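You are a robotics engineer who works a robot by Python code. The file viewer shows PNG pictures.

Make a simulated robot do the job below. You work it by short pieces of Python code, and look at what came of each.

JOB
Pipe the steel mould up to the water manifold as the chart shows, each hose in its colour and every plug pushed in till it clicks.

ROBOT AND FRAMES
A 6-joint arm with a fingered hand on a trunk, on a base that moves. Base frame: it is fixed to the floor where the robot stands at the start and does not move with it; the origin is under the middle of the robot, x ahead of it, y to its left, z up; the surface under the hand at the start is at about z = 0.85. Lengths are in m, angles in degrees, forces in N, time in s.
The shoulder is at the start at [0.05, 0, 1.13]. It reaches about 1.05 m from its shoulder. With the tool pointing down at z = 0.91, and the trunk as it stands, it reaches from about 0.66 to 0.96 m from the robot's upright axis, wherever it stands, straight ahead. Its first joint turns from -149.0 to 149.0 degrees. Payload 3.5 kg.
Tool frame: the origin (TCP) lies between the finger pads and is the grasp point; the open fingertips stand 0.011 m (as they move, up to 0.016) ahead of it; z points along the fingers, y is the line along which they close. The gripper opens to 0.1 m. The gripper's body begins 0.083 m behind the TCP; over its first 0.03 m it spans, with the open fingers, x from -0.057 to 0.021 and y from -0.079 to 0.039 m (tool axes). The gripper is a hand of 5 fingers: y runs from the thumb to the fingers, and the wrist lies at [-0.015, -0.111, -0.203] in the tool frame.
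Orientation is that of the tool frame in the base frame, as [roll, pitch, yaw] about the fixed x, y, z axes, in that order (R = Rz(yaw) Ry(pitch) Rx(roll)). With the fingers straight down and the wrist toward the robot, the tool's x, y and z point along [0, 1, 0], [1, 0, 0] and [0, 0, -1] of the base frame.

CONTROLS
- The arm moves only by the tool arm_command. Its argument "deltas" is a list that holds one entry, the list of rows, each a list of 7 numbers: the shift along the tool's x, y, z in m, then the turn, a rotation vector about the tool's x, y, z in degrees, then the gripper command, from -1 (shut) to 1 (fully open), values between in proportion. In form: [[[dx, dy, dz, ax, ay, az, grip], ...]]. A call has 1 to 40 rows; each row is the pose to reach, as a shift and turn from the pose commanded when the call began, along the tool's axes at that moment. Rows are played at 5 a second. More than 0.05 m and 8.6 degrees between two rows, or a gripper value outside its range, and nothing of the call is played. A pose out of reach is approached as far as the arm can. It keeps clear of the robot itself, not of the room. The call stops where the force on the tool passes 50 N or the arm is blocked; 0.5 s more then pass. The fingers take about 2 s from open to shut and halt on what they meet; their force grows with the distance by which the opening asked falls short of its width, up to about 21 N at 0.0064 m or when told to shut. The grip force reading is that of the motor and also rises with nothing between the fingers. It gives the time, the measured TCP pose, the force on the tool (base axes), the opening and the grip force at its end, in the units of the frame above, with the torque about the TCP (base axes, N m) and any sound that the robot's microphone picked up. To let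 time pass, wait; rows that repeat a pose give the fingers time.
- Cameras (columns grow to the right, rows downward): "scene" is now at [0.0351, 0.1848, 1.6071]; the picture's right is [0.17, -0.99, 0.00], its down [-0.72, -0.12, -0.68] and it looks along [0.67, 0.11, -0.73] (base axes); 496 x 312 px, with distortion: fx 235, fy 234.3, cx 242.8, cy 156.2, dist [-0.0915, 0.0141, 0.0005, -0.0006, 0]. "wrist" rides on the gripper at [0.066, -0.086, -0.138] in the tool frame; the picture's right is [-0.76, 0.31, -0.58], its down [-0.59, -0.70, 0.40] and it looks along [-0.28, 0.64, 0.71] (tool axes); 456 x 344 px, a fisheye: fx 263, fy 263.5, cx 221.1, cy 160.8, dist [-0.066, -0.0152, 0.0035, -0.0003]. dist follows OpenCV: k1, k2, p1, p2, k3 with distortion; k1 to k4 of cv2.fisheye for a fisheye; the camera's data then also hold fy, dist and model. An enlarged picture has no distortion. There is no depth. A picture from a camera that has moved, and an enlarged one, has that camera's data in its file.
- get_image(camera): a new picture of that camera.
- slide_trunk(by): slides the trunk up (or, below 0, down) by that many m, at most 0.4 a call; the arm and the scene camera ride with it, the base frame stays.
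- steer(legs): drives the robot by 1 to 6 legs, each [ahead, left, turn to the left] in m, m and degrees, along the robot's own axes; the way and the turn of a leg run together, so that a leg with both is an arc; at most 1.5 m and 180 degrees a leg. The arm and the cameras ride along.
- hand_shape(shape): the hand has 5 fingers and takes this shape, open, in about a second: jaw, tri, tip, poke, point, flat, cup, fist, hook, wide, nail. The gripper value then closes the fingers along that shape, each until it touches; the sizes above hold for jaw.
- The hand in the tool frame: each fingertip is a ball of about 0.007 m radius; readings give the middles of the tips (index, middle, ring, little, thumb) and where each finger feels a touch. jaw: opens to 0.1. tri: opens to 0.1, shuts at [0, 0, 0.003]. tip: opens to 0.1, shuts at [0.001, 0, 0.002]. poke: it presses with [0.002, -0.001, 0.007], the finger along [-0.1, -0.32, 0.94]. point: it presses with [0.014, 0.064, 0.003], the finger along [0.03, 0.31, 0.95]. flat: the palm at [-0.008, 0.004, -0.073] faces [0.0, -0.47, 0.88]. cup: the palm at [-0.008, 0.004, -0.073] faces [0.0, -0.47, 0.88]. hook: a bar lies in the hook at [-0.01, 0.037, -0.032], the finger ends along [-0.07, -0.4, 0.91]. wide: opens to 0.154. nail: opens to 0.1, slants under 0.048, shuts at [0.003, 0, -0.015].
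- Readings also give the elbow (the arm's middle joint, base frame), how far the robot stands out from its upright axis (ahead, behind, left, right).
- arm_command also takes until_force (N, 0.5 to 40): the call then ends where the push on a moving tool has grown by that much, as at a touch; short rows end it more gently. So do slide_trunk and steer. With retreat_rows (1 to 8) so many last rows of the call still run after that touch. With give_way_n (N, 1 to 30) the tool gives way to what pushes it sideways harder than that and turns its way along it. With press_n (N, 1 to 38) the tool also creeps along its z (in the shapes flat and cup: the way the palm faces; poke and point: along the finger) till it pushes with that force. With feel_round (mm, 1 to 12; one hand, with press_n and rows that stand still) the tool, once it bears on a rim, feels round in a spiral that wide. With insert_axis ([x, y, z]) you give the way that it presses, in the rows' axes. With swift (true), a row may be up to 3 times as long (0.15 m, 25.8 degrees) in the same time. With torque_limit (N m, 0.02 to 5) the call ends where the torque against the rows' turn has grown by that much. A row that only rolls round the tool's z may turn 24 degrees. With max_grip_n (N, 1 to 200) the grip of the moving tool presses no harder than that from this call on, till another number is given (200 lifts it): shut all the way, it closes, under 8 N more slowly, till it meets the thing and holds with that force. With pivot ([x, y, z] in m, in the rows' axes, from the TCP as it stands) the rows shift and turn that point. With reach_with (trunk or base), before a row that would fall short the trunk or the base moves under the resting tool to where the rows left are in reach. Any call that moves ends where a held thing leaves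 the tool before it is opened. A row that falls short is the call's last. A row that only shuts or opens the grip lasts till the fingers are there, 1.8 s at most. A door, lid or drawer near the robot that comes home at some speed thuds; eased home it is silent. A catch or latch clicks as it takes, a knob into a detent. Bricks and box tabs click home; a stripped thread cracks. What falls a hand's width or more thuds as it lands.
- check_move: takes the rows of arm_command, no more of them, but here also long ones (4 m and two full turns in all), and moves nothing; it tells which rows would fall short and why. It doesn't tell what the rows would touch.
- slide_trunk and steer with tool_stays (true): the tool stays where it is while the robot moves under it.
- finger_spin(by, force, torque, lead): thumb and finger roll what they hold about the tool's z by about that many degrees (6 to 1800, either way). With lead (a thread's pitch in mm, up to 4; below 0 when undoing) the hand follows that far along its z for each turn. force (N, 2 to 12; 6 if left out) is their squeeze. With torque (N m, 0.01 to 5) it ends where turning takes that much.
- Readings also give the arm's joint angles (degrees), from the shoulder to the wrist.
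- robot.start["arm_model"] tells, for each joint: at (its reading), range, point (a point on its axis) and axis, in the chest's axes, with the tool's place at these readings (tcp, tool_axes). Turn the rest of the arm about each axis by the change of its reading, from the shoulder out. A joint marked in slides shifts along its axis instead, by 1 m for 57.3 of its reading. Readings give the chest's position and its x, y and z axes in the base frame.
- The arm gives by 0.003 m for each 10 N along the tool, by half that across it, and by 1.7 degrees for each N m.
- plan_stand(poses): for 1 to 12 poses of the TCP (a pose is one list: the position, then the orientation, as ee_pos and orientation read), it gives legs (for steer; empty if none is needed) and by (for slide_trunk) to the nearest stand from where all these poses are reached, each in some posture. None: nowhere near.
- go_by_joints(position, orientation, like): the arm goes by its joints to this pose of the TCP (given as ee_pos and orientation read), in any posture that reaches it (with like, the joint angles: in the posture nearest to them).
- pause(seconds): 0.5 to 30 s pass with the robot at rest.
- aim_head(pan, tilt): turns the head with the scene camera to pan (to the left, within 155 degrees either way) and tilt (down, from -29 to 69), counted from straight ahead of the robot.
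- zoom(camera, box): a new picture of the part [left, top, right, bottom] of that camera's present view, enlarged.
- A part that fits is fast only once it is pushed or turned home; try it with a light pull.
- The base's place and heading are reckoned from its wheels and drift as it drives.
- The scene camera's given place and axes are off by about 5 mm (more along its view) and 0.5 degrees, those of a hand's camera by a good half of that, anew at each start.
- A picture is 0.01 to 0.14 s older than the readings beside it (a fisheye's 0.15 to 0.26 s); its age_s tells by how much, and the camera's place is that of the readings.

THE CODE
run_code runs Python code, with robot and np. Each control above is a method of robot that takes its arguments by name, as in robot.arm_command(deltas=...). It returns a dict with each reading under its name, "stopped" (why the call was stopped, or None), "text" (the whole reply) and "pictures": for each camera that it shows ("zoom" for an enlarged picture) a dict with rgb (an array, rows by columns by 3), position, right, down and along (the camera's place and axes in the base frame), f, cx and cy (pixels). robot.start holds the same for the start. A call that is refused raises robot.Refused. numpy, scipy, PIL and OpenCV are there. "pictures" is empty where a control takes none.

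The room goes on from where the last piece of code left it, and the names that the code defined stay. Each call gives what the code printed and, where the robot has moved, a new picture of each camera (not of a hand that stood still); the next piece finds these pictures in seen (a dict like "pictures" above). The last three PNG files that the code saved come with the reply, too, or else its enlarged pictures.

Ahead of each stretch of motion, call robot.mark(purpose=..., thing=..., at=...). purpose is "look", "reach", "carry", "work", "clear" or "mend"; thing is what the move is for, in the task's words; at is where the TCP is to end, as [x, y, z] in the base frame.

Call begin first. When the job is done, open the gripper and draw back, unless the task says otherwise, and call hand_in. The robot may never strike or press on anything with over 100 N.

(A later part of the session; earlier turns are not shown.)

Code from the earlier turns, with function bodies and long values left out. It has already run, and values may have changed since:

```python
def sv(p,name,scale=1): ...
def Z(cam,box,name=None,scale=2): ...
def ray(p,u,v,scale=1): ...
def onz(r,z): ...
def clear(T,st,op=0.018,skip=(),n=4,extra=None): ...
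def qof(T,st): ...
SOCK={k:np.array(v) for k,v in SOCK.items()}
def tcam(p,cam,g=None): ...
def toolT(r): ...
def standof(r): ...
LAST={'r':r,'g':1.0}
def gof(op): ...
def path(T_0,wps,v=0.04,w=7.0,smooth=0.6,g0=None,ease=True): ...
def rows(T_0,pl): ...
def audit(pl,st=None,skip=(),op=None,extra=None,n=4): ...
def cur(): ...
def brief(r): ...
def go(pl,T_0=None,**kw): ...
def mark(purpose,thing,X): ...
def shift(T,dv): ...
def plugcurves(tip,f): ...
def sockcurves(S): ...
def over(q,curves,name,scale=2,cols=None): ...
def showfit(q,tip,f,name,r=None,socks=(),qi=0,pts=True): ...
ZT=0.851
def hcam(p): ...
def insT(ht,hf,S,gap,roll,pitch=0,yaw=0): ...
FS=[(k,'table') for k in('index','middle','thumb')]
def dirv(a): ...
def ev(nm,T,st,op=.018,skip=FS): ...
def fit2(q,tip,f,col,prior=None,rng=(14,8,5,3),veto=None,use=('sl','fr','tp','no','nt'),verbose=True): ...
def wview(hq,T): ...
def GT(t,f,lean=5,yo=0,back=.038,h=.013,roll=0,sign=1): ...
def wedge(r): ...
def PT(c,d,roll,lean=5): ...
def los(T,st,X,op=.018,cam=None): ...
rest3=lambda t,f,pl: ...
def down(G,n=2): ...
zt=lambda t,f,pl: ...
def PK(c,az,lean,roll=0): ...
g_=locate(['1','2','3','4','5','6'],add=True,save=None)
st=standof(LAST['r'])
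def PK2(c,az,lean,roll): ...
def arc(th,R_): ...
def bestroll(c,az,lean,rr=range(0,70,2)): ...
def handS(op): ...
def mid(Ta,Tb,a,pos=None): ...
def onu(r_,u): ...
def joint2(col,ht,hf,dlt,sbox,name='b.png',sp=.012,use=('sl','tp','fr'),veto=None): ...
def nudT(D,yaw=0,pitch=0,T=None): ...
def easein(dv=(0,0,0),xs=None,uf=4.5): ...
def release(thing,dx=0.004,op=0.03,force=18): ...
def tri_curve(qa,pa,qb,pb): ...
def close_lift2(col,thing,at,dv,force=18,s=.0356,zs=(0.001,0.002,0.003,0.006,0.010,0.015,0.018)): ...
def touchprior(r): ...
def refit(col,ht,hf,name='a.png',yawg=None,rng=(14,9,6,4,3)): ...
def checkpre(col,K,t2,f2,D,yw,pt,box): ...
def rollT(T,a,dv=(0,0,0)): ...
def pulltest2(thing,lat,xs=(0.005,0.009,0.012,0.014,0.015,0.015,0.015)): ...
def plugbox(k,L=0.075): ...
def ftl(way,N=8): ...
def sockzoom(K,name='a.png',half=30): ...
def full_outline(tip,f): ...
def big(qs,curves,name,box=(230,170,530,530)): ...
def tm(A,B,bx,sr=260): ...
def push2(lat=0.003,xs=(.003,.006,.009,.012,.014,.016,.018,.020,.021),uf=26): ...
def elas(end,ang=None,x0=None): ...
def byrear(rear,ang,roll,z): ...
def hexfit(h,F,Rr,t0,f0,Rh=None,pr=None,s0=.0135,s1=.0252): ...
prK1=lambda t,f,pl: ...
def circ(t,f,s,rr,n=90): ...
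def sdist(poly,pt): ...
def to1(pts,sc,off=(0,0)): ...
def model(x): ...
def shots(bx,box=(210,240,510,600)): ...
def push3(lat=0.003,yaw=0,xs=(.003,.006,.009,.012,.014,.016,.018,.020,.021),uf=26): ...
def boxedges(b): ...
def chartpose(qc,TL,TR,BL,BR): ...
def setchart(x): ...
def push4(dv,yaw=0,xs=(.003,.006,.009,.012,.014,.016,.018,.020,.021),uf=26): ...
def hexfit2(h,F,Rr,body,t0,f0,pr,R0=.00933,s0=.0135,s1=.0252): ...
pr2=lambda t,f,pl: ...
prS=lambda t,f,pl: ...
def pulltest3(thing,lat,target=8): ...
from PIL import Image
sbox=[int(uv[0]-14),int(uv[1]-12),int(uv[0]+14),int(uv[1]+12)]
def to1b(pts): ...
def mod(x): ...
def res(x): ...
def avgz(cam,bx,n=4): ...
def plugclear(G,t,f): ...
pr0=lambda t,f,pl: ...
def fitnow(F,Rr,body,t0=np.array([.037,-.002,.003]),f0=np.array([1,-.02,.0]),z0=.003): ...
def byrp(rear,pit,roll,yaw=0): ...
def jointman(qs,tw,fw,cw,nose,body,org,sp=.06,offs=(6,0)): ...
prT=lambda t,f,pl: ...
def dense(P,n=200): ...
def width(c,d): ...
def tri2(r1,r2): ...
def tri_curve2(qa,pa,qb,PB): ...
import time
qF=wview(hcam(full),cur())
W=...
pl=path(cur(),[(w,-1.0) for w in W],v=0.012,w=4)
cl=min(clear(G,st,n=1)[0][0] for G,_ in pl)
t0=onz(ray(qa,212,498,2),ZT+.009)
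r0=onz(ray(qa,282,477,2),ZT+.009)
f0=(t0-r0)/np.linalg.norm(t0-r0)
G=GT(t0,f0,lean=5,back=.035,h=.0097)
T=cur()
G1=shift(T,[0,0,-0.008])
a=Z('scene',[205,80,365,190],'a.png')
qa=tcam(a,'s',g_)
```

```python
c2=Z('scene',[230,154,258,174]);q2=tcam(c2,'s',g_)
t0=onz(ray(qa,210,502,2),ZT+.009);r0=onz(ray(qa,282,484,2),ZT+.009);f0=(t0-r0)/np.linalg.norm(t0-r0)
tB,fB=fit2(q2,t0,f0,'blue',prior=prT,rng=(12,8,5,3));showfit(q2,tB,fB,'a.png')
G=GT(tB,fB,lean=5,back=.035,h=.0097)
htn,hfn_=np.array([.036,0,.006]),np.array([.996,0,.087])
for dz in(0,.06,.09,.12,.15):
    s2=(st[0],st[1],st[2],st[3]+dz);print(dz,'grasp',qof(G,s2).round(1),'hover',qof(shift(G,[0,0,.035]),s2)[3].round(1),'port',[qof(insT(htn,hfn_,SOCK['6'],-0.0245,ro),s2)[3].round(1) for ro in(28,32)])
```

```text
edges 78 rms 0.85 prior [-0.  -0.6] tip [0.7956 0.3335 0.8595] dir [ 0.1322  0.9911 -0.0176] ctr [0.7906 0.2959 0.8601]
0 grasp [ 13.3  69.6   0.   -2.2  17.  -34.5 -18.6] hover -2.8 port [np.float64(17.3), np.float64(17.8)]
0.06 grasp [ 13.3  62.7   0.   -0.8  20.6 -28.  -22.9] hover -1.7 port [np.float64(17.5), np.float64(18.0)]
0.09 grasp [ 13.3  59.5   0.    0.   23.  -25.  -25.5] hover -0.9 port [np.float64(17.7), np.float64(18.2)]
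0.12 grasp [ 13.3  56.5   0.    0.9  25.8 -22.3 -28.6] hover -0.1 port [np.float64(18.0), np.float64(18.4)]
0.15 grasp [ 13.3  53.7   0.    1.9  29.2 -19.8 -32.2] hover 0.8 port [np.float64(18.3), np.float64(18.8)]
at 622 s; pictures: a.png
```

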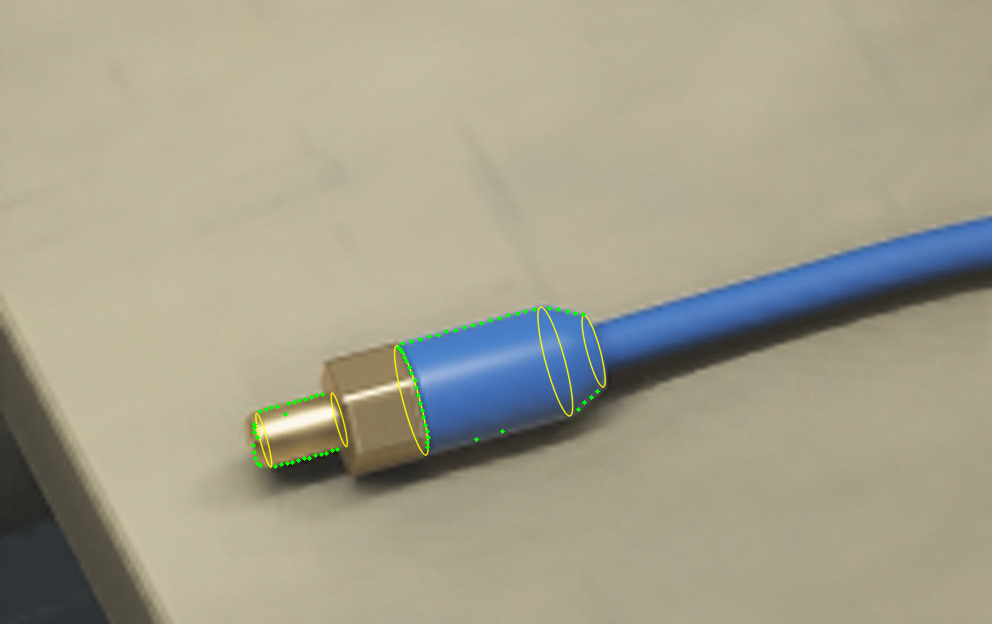

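```python
T=cur();cl=min(clear(shift(T,[0,0,d]),(st[0],st[1],st[2],st[3]+d),n=1,skip=FS,op=.03)[0] for d in np.linspace(0,.125,8));print(cl)
if cl[0]>0.015:
    mark('reach','blue hose plug (FLOW B hose)',G[:3,3])
    r=robot.slide_trunk(by=0.125);LAST['r']=r;LAST['cmd']=toolT(r);brief(r);st=standof(r);print(st)
    Gh=GT(tB,fB,lean=5,back=.035,h=.0097+.026,roll=5)
    W=[PT([0.79,0.21,0.965],82,18,-2),Gh]
    pl=path(cur(),[(W[0],gof(.028)),(Gh,gof(.028),0.02)],v=0.025,w=5);audit(pl);print(np.array([qof(G_,st)[3] for G_,_ in pl]).round(1))
    print(robot.check_move(deltas=[rows(cur(),pl+[(G,gof(.028))])])['text'][:250])
```

```text
(0.0546, 'wrist', 'chart')
tcp [0.7677 0.1012 0.8844] F [-0.  -0.8 -0.1] {'stopped': None, 'clock': 622.5, 'torque': [0.0, 0.03, -0.02], 'opening': 0.0296, 'gripper_force': 0.1, 'out of reach, approached as far as the arm can': 'row 1'} q [27.2, 78.8, 0.0, 3.1, -1.7, -57.5, -27.2] chestz 1.2139
  tips [[0.0088, 0.02, 0.0036], [-0.0094, 0.0212, 0.004], [0.0004, -0.0219, 0.0017]]
(np.float64(0.22881751653186108), np.float64(0.4028890343977674), np.float64(-3.502152936939614), np.float64(1.2139))
14 rows; clear [(0.0184, 0, ('index', 'table')), (0.0217, 0, ('middle', 'table')), (0.027, 13, ('thumb', 'table')), (0.0578, 0, ('wrist', 'chart'))]
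 qmin [ 13.  75.   0.  -2.  -2. -67. -27.] qmax [ 27.  87.   0.   3.  12. -44. -13.] maxstep [1. 2. 0. 1. 2. 4. 2.]
[ 2.9  2.6  2.3  2.   1.8  1.5  1.2  0.6  0.  -0.5 -1.  -1.5 -1.8 -1.9]
would fall short: row 10, 11, 12, 13, 14, 15 (row 10: joint 3 at its end (1 is at the shoulder); short by 0.019 m and 3.0 degrees; the last pose is in reach with the trunk moved by -0.4 m; with reach_with the robot looks for a place from which the ro
at 623 s; pictures: scene, wrist
```

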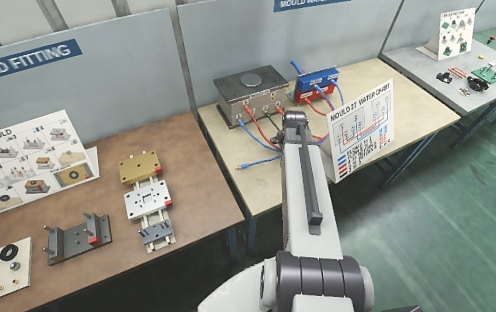

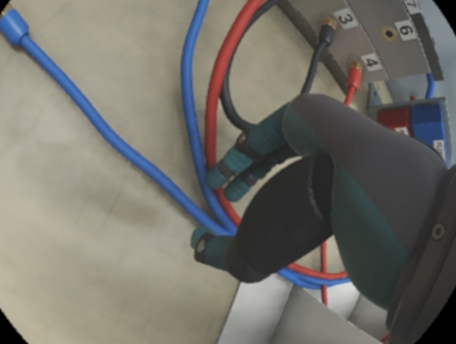

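```python
G0=GT(tB,fB,lean=6,back=.035,h=.0172,roll=13);Gh=GT(tB,fB,lean=6,back=.035,h=.040,roll=17)
print(qof(G0,st).round(1),qof(Gh,st).round(1))
W=[PT([0.775,0.13,0.912],82,20,-8),PT([0.79,0.23,0.915],82,20,2)]
pl=path(cur(),[(W[0],gof(.028),.015),(W[1],gof(.028)),(Gh,gof(.028),0.02),(G0,gof(.028),0.008)],v=0.025,w=5);audit(pl);print(np.array([qof(G_,st)[3] for G_,_ in pl]).round(1))
print(robot.check_move(deltas=[rows(cur(),pl)])['text'][:250])
G1=PT([0.843,0.288,ZT+0.0125],72,0,5);print(qof(G1,st).round(1))
```

```text
[ 12.5  74.8   0.   -0.1  10.4 -52.  -10.6] [ 12.3  78.3   0.    0.4   8.8 -59.3  -8.7]
16 rows; clear [(0.0012, 15, ('middle', 'table')), (0.003, 15, ('index', 'table')), (0.0115, 15, ('thumb', 'table')), (0.0369, 15, ('ring', 'table'))]
 qmin [ 12.  75.   0.  -0.  -2. -66. -27.] qmax [ 27.  82.   0.   3.  10. -52.  -9.] maxstep [2. 1. 0. 0. 1. 2. 2.]
[ 3.   3.   2.9  2.8  2.6  2.4  2.1  1.9  1.5  1.1  0.8  0.5  0.2  0.1 -0.  -0.1]
would fall short: row 15, 16 (row 15: joint 3 at its end (1 is at the shoulder); short by 0.006 m and 1.0 degrees; the last pose is in reach with the trunk moved by -0.3 m; with reach_with the robot looks for a place from which the rows are in reach)
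[ 10.   72.    0.    0.2   2.3 -34.7   4.7]
at 623 s; pictures: scene, wrist
```

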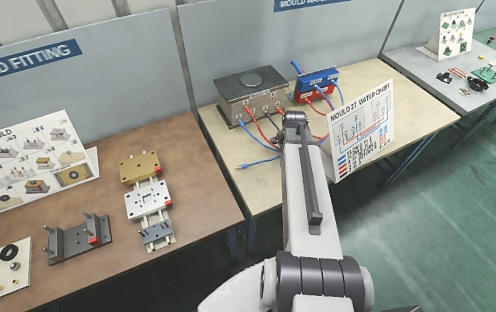

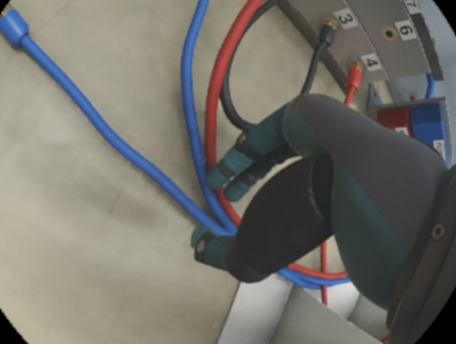

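```python
G0=GT(tB,fB,lean=6,back=.035,h=.0182,roll=16.5);Gh=GT(tB,fB,lean=6,back=.035,h=.040,roll=19)
G0=shift(G0,-G0[:3,1]*0);
pl=path(cur(),[(W[0],gof(.028),.015),(W[1],gof(.028)),(Gh,gof(.028),0.02),(G0,gof(.028),0.007)],v=0.025,w=5);audit(pl)
tx=robot.check_move(deltas=[rows(cur(),pl)])['text'][:250];print(tx)
if tx.startswith('every'):
    r=go(pl);wedge(r)
    pz,im=avgz('wrist',[140,140,260,260],2);hz=hcam(pz);hz['rgb']=np.clip((im/255)**0.8*290,0,255).astype(np.uint8);T=cur();Ti=np.linalg.inv(T);t_=Ti[:3,:3]@tB+Ti[:3,3];f_=Ti[:3,:3]@fB;print('in tool',t_,f_)
    over(hz,plugcurves(t_,f_),'a.png')
```

```text
16 rows; clear [(0.001, 15, ('middle', 'table')), (0.0028, 15, ('index', 'table')), (0.0138, 15, ('thumb', 'table')), (0.0365, 15, ('ring', 'table'))]
 qmin [ 12.  76.   0.   1.  -2. -66. -27.] qmax [ 27.  82.   0.   3.   9. -56.  -8.] maxstep [2. 1. 0. 0. 1. 2. 2.]
every row is in reach
fingertips at the last pose, as now bent (base frame): [[0.798, 0.361, 0.861], [0.796, 0.344, 0.86], [0.77, 0.327, 0.912], [0.772, 0.316, 0.918], [0.756, 0.356, 0.875]]
tcp [0.7907 0.2992 0.8707] F [0.2 0.4 0.9] {'stopped': None, 'clock': 626.0, 'torque': [0.0, -0.04, 0.01], 'opening': 0.0296, 'gripper_force': 0.0, "joints allow a turn about the tool's z of": [120.0, -70.0]} q [12.3, 75.8, 0.0, 0.7, 9.0, -56.7, -9.2] chestz 1.2139
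  tips [[0.0088, 0.02, 0.0036], [-0.0094, 0.0212, 0.004], [0.0004, -0.0219, 0.0017]]
  touch-tip mm [None, None, None]
in tool [0.0335 0.0035 0.0141] [0.9931 0.0057 0.1167]
at 626 s; pictures: scene, wrist, a.png
```

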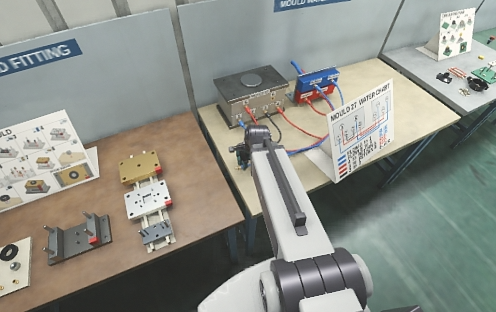

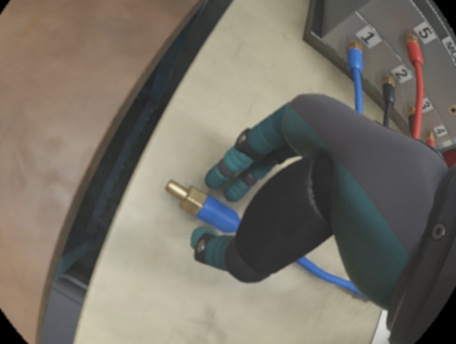

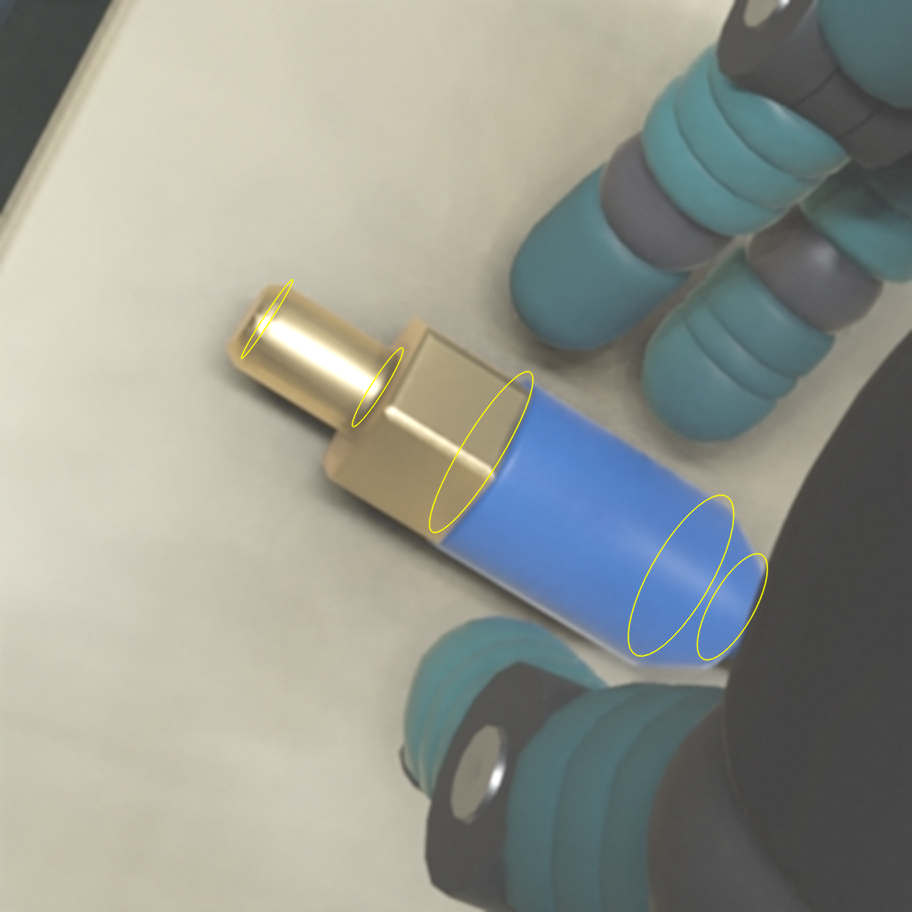

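```python
T=cur();pl=[]
for a_ in np.r_[0.04,0.1,np.linspace(0.2,0.9,8),0.97,1,1]:
    ro=16.5*(1-a_);yw=82.4+(64-82.4)*a_;c=np.array([0.7907,0.2992])*(1-a_)+np.array([0.858,0.283])*a_
    h=0.0175*np.sin(np.radians(ro))+0.0119+0.0012+(0.0012*(1-a_/0.1) if a_<0.1 else 0)
    pl.append((PT([c[0],c[1],ZT+h],yw,ro,6-a_),gof(0.0215)))
audit(pl);tx=robot.check_move(deltas=[rows(T,pl)])['text'][:100];print(tx)
if tx.startswith('every'):
    r=go(pl,until_force=8);wedge(r)
    pz,im=avgz('wrist',[140,140,260,260],2);hz=hcam(pz);hz['rgb']=np.clip((im/255)**0.8*290,0,255).astype(np.uint8)
    T=cur();qw=wview(hcam(pz),T);t0=T[:3,:3]@np.array([.035,-.002,.006])+T[:3,3];t0[2]=ZT+.009;f0=dirv(64)
    tB,fB=fit2(qw,t0,f0,'blue',prior=prT,rng=(20,14,8,5,3),veto=None);showfit(qw,tB,fB,'a.png');Ti=np.linalg.inv(T);print('in tool',Ti[:3,:3]@tB+Ti[:3,3],Ti[:3,:3]@fB)
    a=Z('scene',[205,80,365,190],'b.png')
```

```text
13 rows; clear [(0.0017, 3, ('middle', 'table')), (0.0026, 11, ('thumb', 'table')), (0.0034, 6, ('index', 'table')), (0.0366, 1, ('ring', 'table'))]
 qmin [  8.  73.   0.   1.  -8. -55.  -9.] qmax [ 12.  76.   0.   1.   9. -36.  21.] maxstep [1. 0. 0. 0. 3. 2. 4.]
every row is in reach
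fingertips at the last pose, as now bent (base frame): [[0.869, 0.341, 0.861],
tcp [0.8589 0.2825 0.8628] F [ 0.5 -0.7  0.4] {'stopped': None, 'clock': 630.1, 'torque': [0.02, 0.01, 0.0], 'opening': 0.0218, 'gripper_force': 0.1, "joints allow a turn about the tool's z of": [150.0, -180.0]} q [8.6, 72.4, 0.0, 1.0, -7.1, -35.3, 20.0] chestz 1.2139
  tips [[0.0079, 0.0184, 0.0039], [-0.0076, 0.0187, 0.0042], [-0.0007, -0.0199, 0.0026]]
  touch-tip mm [None, None, None]
edges 62 rms 1.91 prior [-36.1   7.9] tip [0.8709 0.309  0.8527] dir [0.238  0.942  0.2367] ctr [0.8619 0.2732 0.8437]
in tool [ 0.028  -0.0008  0.0128] [ 0.9693 -0.1976 -0.1464]
at 630 s; pictures: scene, wrist, a.png, b.png
```

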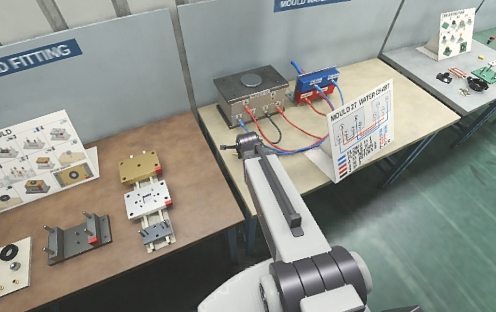

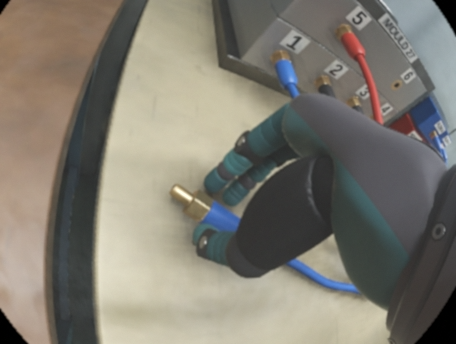

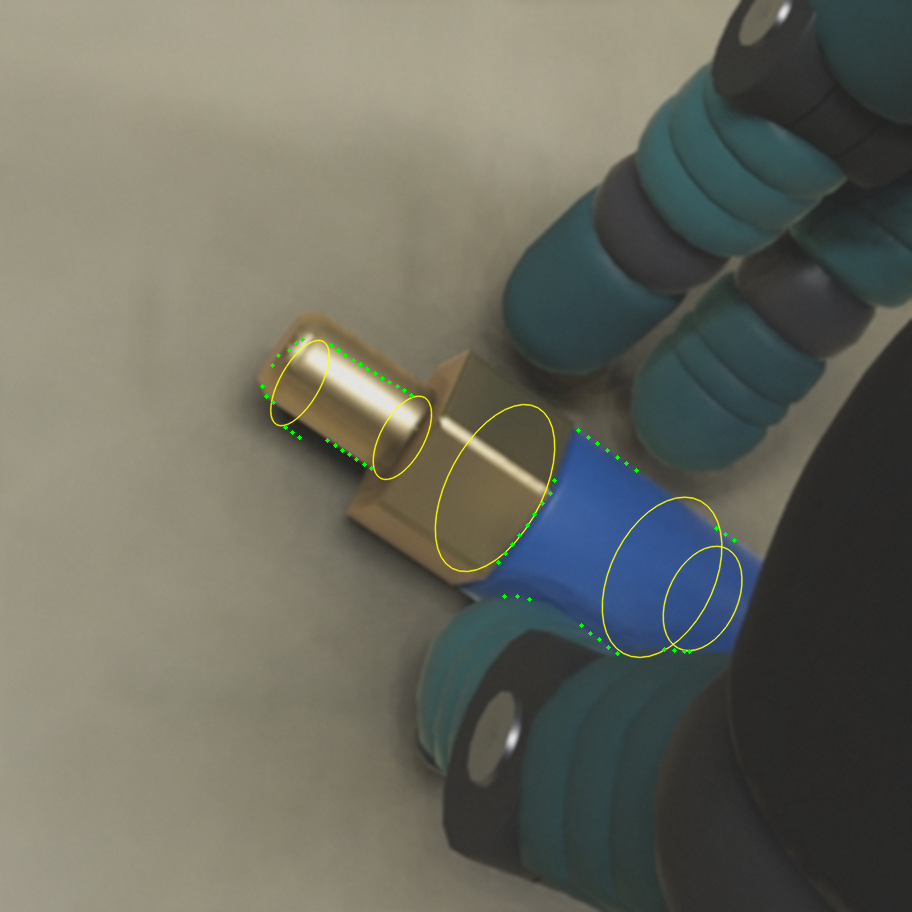

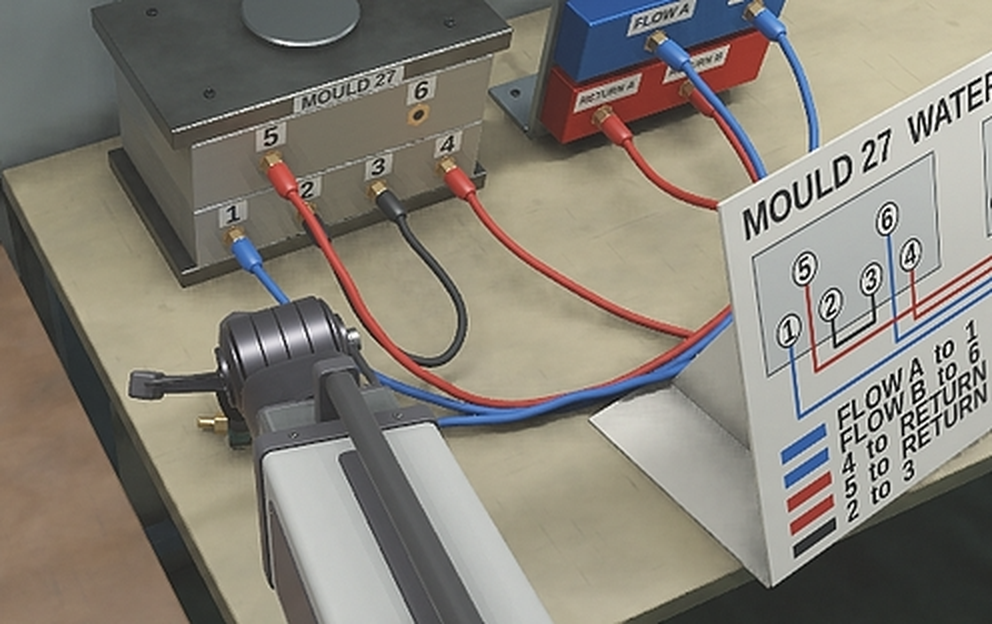

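```python
T=cur();Ti=np.linalg.inv(T);up=Ti[:3,:3]@[0,0,1.]
pr0=lambda t,f,pl:[((t-f*.03)@up+T[2,3]-ZT-.009)/.0006,f@up/.015]
t3,f3=hexfit2(hz,[(470,351),(441,418),(364,505),(347,514)],[(578,426),(551,492),None,(455,584)],[(640,472),(735,541)],np.array([.031,-.005,.006]),np.array([.996,0,.087]),pr0)
over(hz,full_outline(t3,f3),'a.png')
ps,im=avgz('scene',[270,128,335,165],4);ps['rgb']=np.clip((im/255)**0.8*300,0,255).astype(np.uint8);sv(ps,'b.png',2)
```

```text
cost 10.2 10.4 [ 0.0314 -0.0024  0.0059] [0.9922 0.0619 0.1081] [ 0.5 -0.6 -1.1  0.1  3.4 -0.3 -0.2 -0.3 -0.7 -0.8 -0.9  1.4 -1.1  0.4  0.5 -0.9  0.5 -0.3]
at 630 s; pictures: a.png, b.png
```

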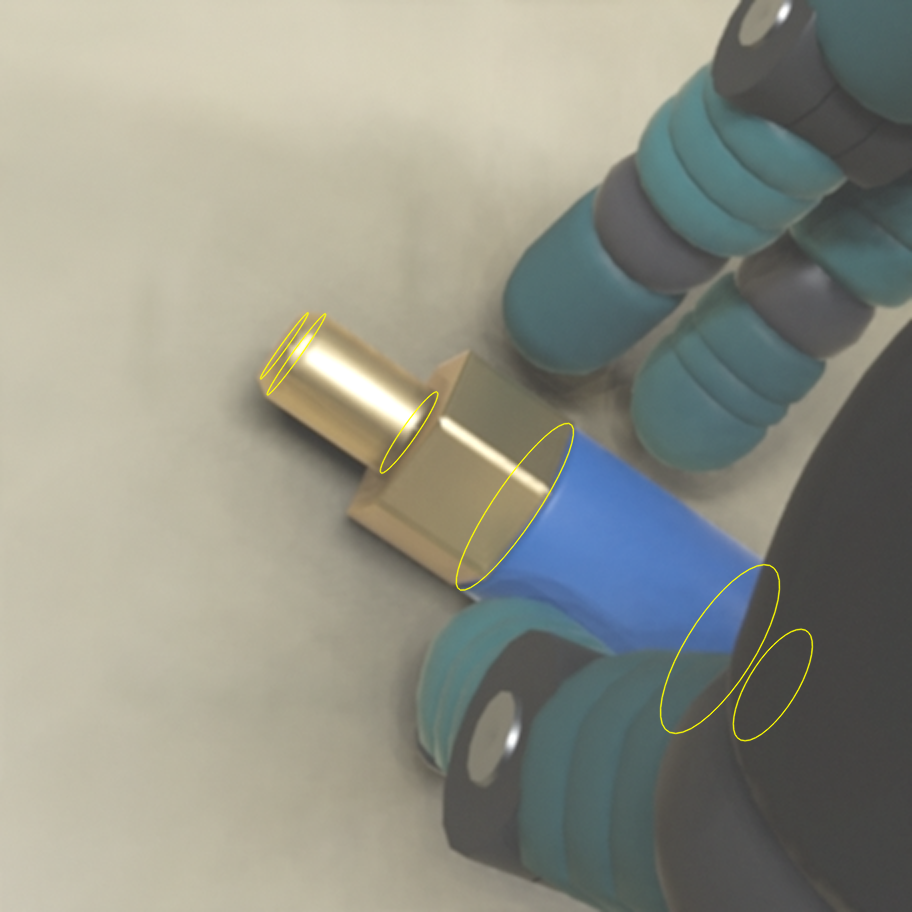

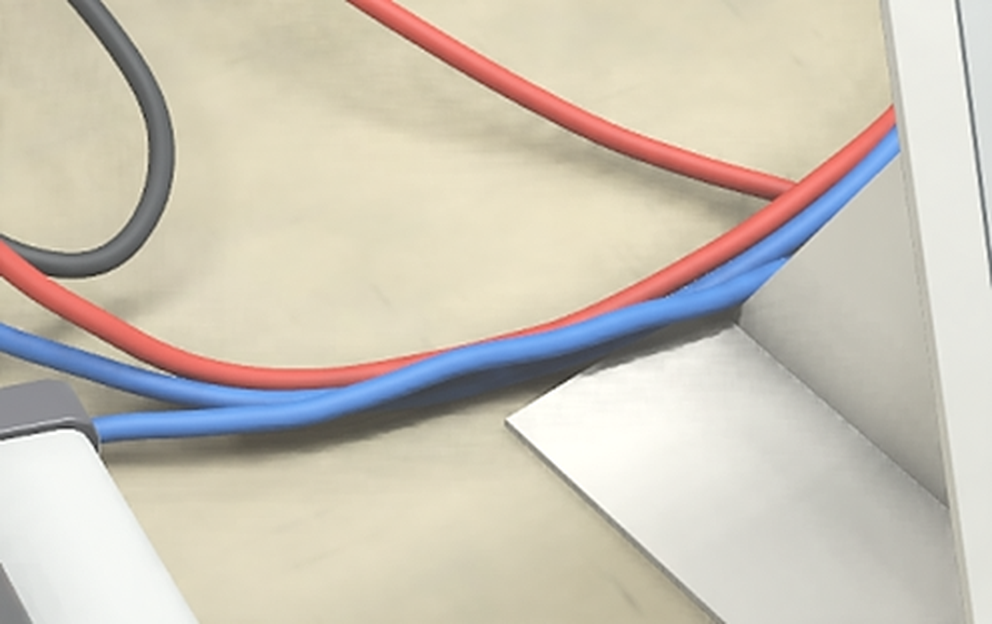

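```python
T=cur();xh=T[:3,0]*[1,1,0];G=shift(T,-xh*0.0036-T[:3,1]*0.002);G2=shift(G,[0,0,-0.003])
g=LAST['g'];r=go([(G,g),(G2,g),(G2,g),(G2,g)],T_0=T);wedge(r)
r,ht,hf=close_lift2('blue','blue hose plug to mould port 6',SOCK['6']-[0.064,0,0],[0,0,0],s=0.035)[:3]
print(ht,hf)
```

```text
tcp [0.8544 0.2799 0.8637] F [ 1.3 -0.6  1.5] {'stopped': None, 'clock': 631.0, 'mean force': [0.27, 0.18, 2.35], 'torque': [-0.05, -0.05, 0.01], 'opening': 0.022, 'gripper_force': 0.1, 'touch': [None, [-0.0116, 0.019, 0.0117], None, None, None], "joints allow a turn about the tool's z of": [150.0, -180.0]} q [9.1, 72.1, 0.0, 0.8, -6.8, -34.9, 19.4] chestz 1.214
  tips [[0.0079, 0.0184, 0.0039], [-0.0082, 0.017, 0.0028], [-0.0007, -0.0199, 0.0026]]
  touch-tip mm [None, [-3.4, 2.0, 8.9], None]
tcp [0.8543 0.2797 0.8637] F [ 1.5 -1.2  2.1] {'stopped': None, 'clock': 632.3, 'mean force': [0.9, -0.18, 3.46], 'torque': [-0.04, -0.03, 0.0], 'opening': 0.0106, 'gripper_force': 18.3, 'touch': [[0.0096, 0.0083, 0.0029], [-0.0091, 0.0098, 0.0061], None, None, [-0.0009, -0.0096, 0.0035]], "joints allow a turn about the tool's z of": [150.0, -180.0]} q [9.1, 72.1, 0.0, 0.8, -6.9, -34.9, 19.4] chestz 1.2139
  tips [[0.0086, 0.0126, 0.0029], [-0.0073, 0.0131, 0.0039], [-0.0009, -0.0137, 0.0026]]
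  touch-tip mm [[1.0, -4.3, 0.0], [-1.8, -3.3, 2.2], [0.0, 4.1, 0.9]]
tcp [0.8544 0.2805 0.8788] F [ 0.2  0.3 -0.1] {'stopped': None, 'clock': 634.2, 'torque': [0.03, 0.0, -0.01], 'opening': 0.0106, 'gripper_force': 17.3, 'touch': [[0.008, 0.008, 0.0031], [-0.0086, 0.0084, 0.0042], None, None, [-0.001, -0.0094, 0.0031]], "joints allow a turn about the tool's z of": [150.0, -180.0]} q [9.0, 74.0, 0.0, 0.6, -6.5, -36.8, 19.1] chestz 1.2139
  tips [[0.0083, 0.0122, 0.0034], [-0.0073, 0.0131, 0.0039], [-0.0009, -0.0137, 0.0026]]
  touch-tip mm [[-0.3, -4.2, -0.3], [-1.3, -4.7, 0.3], [-0.1, 4.3, 0.5]]
edges 70 rms 0.83 prior [0.6] tip [ 0.0361 -0.0017  0.0061] dir [ 0.9939 -0.0184  0.109 ] ctr [-0.0017 -0.001   0.0019]
[ 0.0361 -0.0017  0.0061] [ 0.9939 -0.0184  0.109 ]
at 634 s; pictures: scene, wrist, a.png
```

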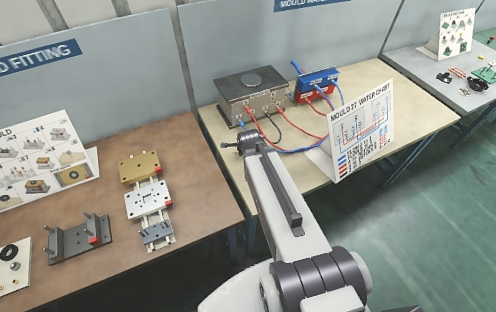

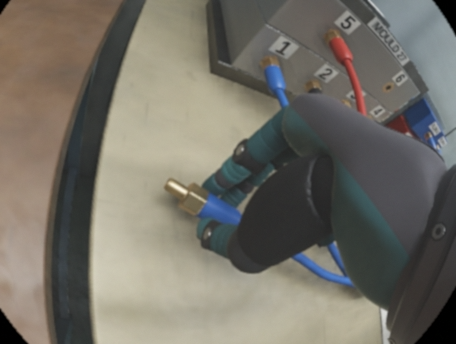

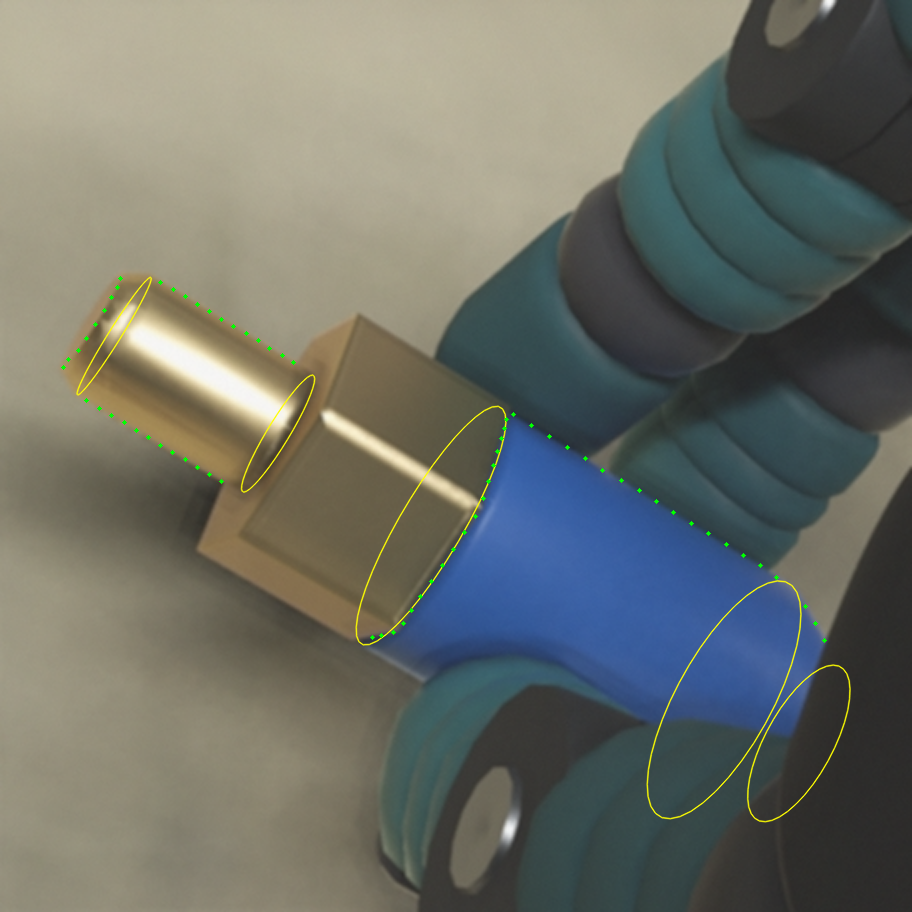

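```python
from scipy.optimize import minimize
def rod(end,L,X0=None,fdir=None,EI=0.004,w=1.2,N=18,C=np.array([0.775,-0.10,0.86]),d0=dirv(95)):
    l=L/N
    if X0 is None: X0=np.linspace(C,end,N+1)
    def E(x):
        X=np.vstack([C,x.reshape(-1,3),end]);D=np.diff(X,axis=0);n=np.linalg.norm(D,axis=1);Tn=D/n[:,None]
        e=300*np.sum((n-l)**2)/l*1;K=np.diff(Tn,axis=0);e+=EI/2/l*np.sum(K**2)+EI/l*np.sum((Tn[0]-d0)**2)
        gT=np.zeros_like(Tn);gT[1:]+=EI/l*K;gT[:-1]-=EI/l*K;gT[0]+=2*EI/l*(Tn[0]-d0)
        if fdir is not None: e+=EI/l*np.sum((Tn[-1]-fdir)**2);gT[-1]+=2*EI/l*(Tn[-1]-fdir)
        gD=(gT-Tn*(gT*Tn).sum(1)[:,None])/n[:,None]+Tn*(600*(n-l)/l)[:,None];g=np.zeros_like(X);g[1:]+=gD;g[:-1]-=gD
        e+=w*l*X[:,2].sum();g[:,2]+=w*l;pen=np.clip(0.86-X[:,2],0,None);e+=200*np.sum(pen**2);g[:,2]-=400*pen
        return e,g[1:-1].ravel()
    s=minimize(E,X0[1:-1].ravel(),jac=True,method='L-BFGS-B',options=dict(maxiter=20000,maxfun=40000,ftol=1e-15,gtol=1e-8));X=np.vstack([C,s.x.reshape(-1,3),end]);Tn=X[-1]-X[-2];Tn/=np.linalg.norm(Tn)
    M=None if fdir is None else 2*EI/l*np.cross(fdir,Tn)
    return X,Tn,M
ang=lambda f:(round(float(np.degrees(np.arcsin(f[2])))),round(float(np.degrees(np.arctan2(f[1],f[0])))))
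pts=[(0.846,0.263,0.877),(0.825,0.245,0.92),(0.825,0.205,0.965),(0.85,0.155,0.985),(0.89,0.10,0.98),(0.925,0.06,0.965),(0.953,0.043,0.956),(0.968,0.039,0.965)]
for L in(0.38,0.33):
    X=None
    for e_ in pts:
        e_=np.array(e_)
        if L<0.35 and e_[1]>0.16: continue
        if X is None: X=np.linspace([0.775,-0.10,0.86],e_,19);X[:,0]-=0.03*np.sin(np.linspace(0,np.pi,19))
        X,Tn,_=rod(e_,L,X);print(L,e_,'natural pitch,yaw',ang(Tn),'min u',X[:,0].min().round(3),'max v',X[:,1].max().round(3))
    for pit,yw in((15,-15),(10,-8),(0,0)):
        f=np.array([np.cos(np.radians(pit))*np.cos(np.radians(yw)),np.cos(np.radians(pit))*np.sin(np.radians(yw)),np.sin(np.radians(pit))])
        X2,Tn,M=rod(np.array([1.012,0.039,0.965])-f*.055,L,X,f);print('   clamp',pit,yw,'M',M.round(3),'weak at roll 0/15/30',[round(float(M@[0,-np.cos(np.radians(ro)),-np.sin(np.radians(ro))]),3) for ro in(0,15,30)],X2[:,0].min().round(3),X2[:,1].max().round(3))
```

```text
0.38 [0.846 0.263 0.877] natural pitch,yaw (11, 61) min u 0.768 max v 0.263
0.38 [0.825 0.245 0.92 ] natural pitch,yaw (31, 50) min u 0.75 max v 0.245
0.38 [0.825 0.205 0.965] natural pitch,yaw (49, 26) min u 0.743 max v 0.205
0.38 [0.85  0.155 0.985] natural pitch,yaw (51, -10) min u 0.746 max v 0.159
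0.38 [0.89 0.1  0.98] natural pitch,yaw (42, -37) min u 0.754 max v 0.129
0.38 [0.925 0.06  0.965] natural pitch,yaw (36, -48) min u 0.762 max v 0.109
0.38 [0.953 0.043 0.956] natural pitch,yaw (34, -47) min u 0.769 max v 0.097
0.38 [0.968 0.039 0.965] natural pitch,yaw (38, -44) min u 0.772 max v 0.088
   clamp 15 -15 M [ 0.003 -0.013 -0.023] weak at roll 0/15/30 [0.013, 0.018, 0.023] 0.763 0.092
   clamp 10 -8 M [ 0.004 -0.014 -0.031] weak at roll 0/15/30 [0.014, 0.021, 0.028] 0.76 0.087
   clamp 0 0 M [ 0.    -0.014 -0.038] weak at roll 0/15/30 [0.014, 0.024, 0.031] 0.76 0.077
0.33 [0.85  0.155 0.985] natural pitch,yaw (57, 38) min u 0.771 max v 0.155
0.33 [0.89 0.1  0.98] natural pitch,yaw (51, -12) min u 0.769 max v 0.105
0.33 [0.925 0.06  0.965] natural pitch,yaw (41, -29) min u 0.771 max v 0.082
0.33 [0.953 0.043 0.956] natural pitch,yaw (38, -28) min u 0.773 max v 0.067
0.33 [0.968 0.039 0.965] natural pitch,yaw (40, -21) min u 0.774 max v 0.057
   clamp 15 -15 M [-0.003 -0.015 -0.004] weak at roll 0/15/30 [0.015, 0.016, 0.015] 0.773 0.069
   clamp 10 -8 M [ 0.    -0.018 -0.015] weak at roll 0/15/30 [0.018, 0.021, 0.023] 0.772 0.063
   clamp 0 0 M [ 0.    -0.022 -0.024] weak at roll 0/15/30 [0.022, 0.027, 0.031] 0.771 0.052
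at 634 s; pictures: none, as the robot has not moved
```

```python
qZ=tcam(ps,'s',g_)
for nm,pts_,zs in [('R2',[(0,255),(100,322),(200,366),(300,378)],(0.905,0.885,0.868,0.858)),('B2',[(100,430),(220,422),(330,405)],(0.857,0.86,0.864))]: print(nm,[onz(ray(qZ,*c_,2),z).round(3).tolist() for c_,z in zip(pts_,zs)])
def byr(rear,pit,yw,roll):
    f=np.array([np.cos(np.radians(pit))*np.cos(np.radians(yw)),np.cos(np.radians(pit))*np.sin(np.radians(yw)),np.sin(np.radians(pit))]);return insT(ht,hf,np.array(rear)+f*.055,0,roll,pitch=pit,yaw=yw)
dlt=np.array([0.0007,0.002,0])
for ro in(20,24,28,32):
    E_=insT(ht,hf,SOCK['6']-dlt,0.012,ro,pitch=13,yaw=-11);print(ro,'los sock',los(E_,st,SOCK['6']),'nose',los(E_,st,SOCK['6']-[.015,0,0]),'rear',los(E_,st,SOCK['6']+[-.06,.009,-.011]),'cam',(E_[:3,:3]@[.066,-.086,-.138]+E_[:3,3]).round(3))
W=[byr((0.812,0.255,0.892),8,70,18),byr((0.805,0.235,0.93),20,58,24),byr((0.818,0.195,0.972),28,35,24),byr((0.848,0.15,0.988),29,8,24),byr((0.888,0.10,0.98),24,-12,25),byr((0.925,0.064,0.965),18,-15,27),insT(ht,hf,SOCK['6']-dlt,0.012,28,pitch=13,yaw=-11)]
pl=path(cur(),[(w,-1.0) for w in W],v=0.014,w=5);audit(pl)
print(robot.check_move(deltas=[rows(cur(),pl)])['text'][:200])
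```

```text
R2 [[0.828, 0.154, 0.905], [0.807, 0.13, 0.885], [0.792, 0.103, 0.868], [0.782, 0.073, 0.858]]
B2 [[0.79, 0.136, 0.857], [0.776, 0.105, 0.86], [0.766, 0.074, 0.864]]
20 los sock [(-0.003, 'boom'), (-0.001, 'thumb'), (0.014, 'fore')] nose [(-0.009, 'thumb'), (-0.003, 'boom'), (0.012, 'palm')] rear [(-0.003, 'boom'), (0.01, 'thumb'), (0.011, 'middle')] cam [0.991 0.07  1.131]
24 los sock [(0.002, 'thumb'), (0.011, 'boom'), (0.022, 'fore')] nose [(-0.005, 'thumb'), (0.006, 'boom'), (0.021, 'fore')] rear [(-0.002, 'boom'), (0.01, 'thumb'), (0.011, 'middle')] cam [0.988 0.058 1.132]
28 los sock [(0.006, 'thumb'), (0.024, 'boom'), (0.03, 'fore')] nose [(-0.002, 'thumb'), (0.019, 'boom'), (0.023, 'index')] rear [(0.01, 'boom'), (0.01, 'thumb'), (0.011, 'middle')] cam [0.986 0.047 1.133]
32 los sock [(0.009, 'thumb'), (0.035, 'index'), (0.037, 'boom')] nose [(0.001, 'thumb'), (0.023, 'index'), (0.032, 'boom')] rear [(0.01, 'thumb'), (0.011, 'middle'), (0.017, 'ring')] cam [0.983 0.035 1.133]
32 rows; clear [(0.0171, 0, ('middle', 'table')), (0.0186, 0, ('thumb', 'table')), (0.019, 0, ('index', 'table')), (0.0341, 31, ('index', 'mould'))]
 qmin [  9.  74.   0.   1.  -5. -67.   1.] qmax [ 28.  87.   0.  12.  26. -38.  84.] maxstep [2. 1. 0. 1. 5. 6. 6.]
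every row is in reach
fingertips at the last pose, as now bent (base frame): [[0.979, 0.095, 0.953], [0.964, 0.098, 0.947], [0.93, 0.105, 1.006], [0.918, 0.102, 1.009], [0.971, 0.12, 0.963]]
at 634 s; pictures: scene, wrist
```

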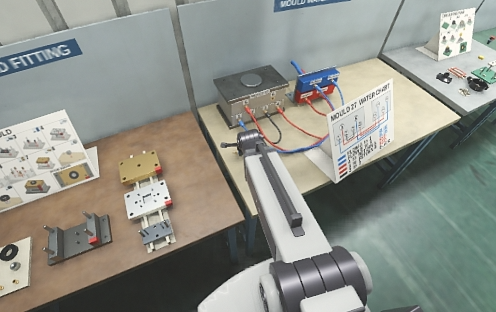

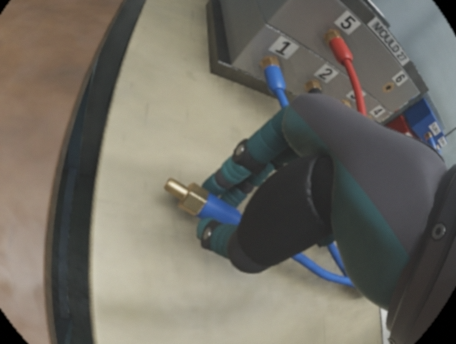

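```python
W[-1]=insT(ht,hf,SOCK['6']-dlt,0.012,30,pitch=14,yaw=-11)
pl=path(cur(),[(w,-1.0) for w in W[:-1]]+[(W[-1],-1.0,0.009)],v=0.014,w=5)
mark('carry','blue hose plug to mould port 6',W[-1][:3,3])
r=go(pl,max_grip_n=200);wedge(r)
time.sleep(0.6)
pz,im=avgz('wrist',[150,145,250,245],3);hz=hcam(pz);hz['rgb']=np.clip((im/255)**0.8*280,0,255).astype(np.uint8);over(hz,full_outline(ht,hf),'a.png')
ps,im=avgz('scene',sbox,4);qs=tcam(ps,'s',g_);qs['rgb']=np.clip((im-20)*1.7,0,255).astype(np.uint8)
T=cur();t2e=T[:3,:3]@ht+T[:3,3]+dlt;f2e=T[:3,:3]@hf;print(t2e,f2e)
big(qs,full_outline(t2e,f2e)+sockcurves(SOCK['6']),'b.png',(330,130,660,560))
p,q=sockzoom('6','c.png')
```

```text
tcp [0.9706 0.0414 0.9592] F [1.4 0.9 0. ] {'stopped': None, 'clock': 641.1, 'torque': [0.01, 0.0, -0.01], 'opening': 0.0101, 'gripper_force': 20.7, 'touch': [[0.0089, 0.0098, 0.0029], [-0.009, 0.0087, 0.0041], None, None, [-0.001, -0.0099, 0.0037]], "joints allow a turn about the tool's z of": [60.0, -160.0]} q [26.3, 86.5, 0.0, 12.3, -1.1, -66.7, 76.9] chestz 1.2139
  tips [[0.0086, 0.0133, 0.0039], [-0.009, 0.0131, 0.0042], [-0.0009, -0.0137, 0.0026]]
  touch-tip mm [[0.3, -3.5, -1.0], [0.0, -4.4, -0.1], [-0.1, 3.8, 1.1]]
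[1.0068 0.0384 0.9668] [ 0.9517 -0.1862  0.2443]
model px [[493.7676 442.1979]]
at 641 s; pictures: scene, wrist, a.png, b.png, c.png
```

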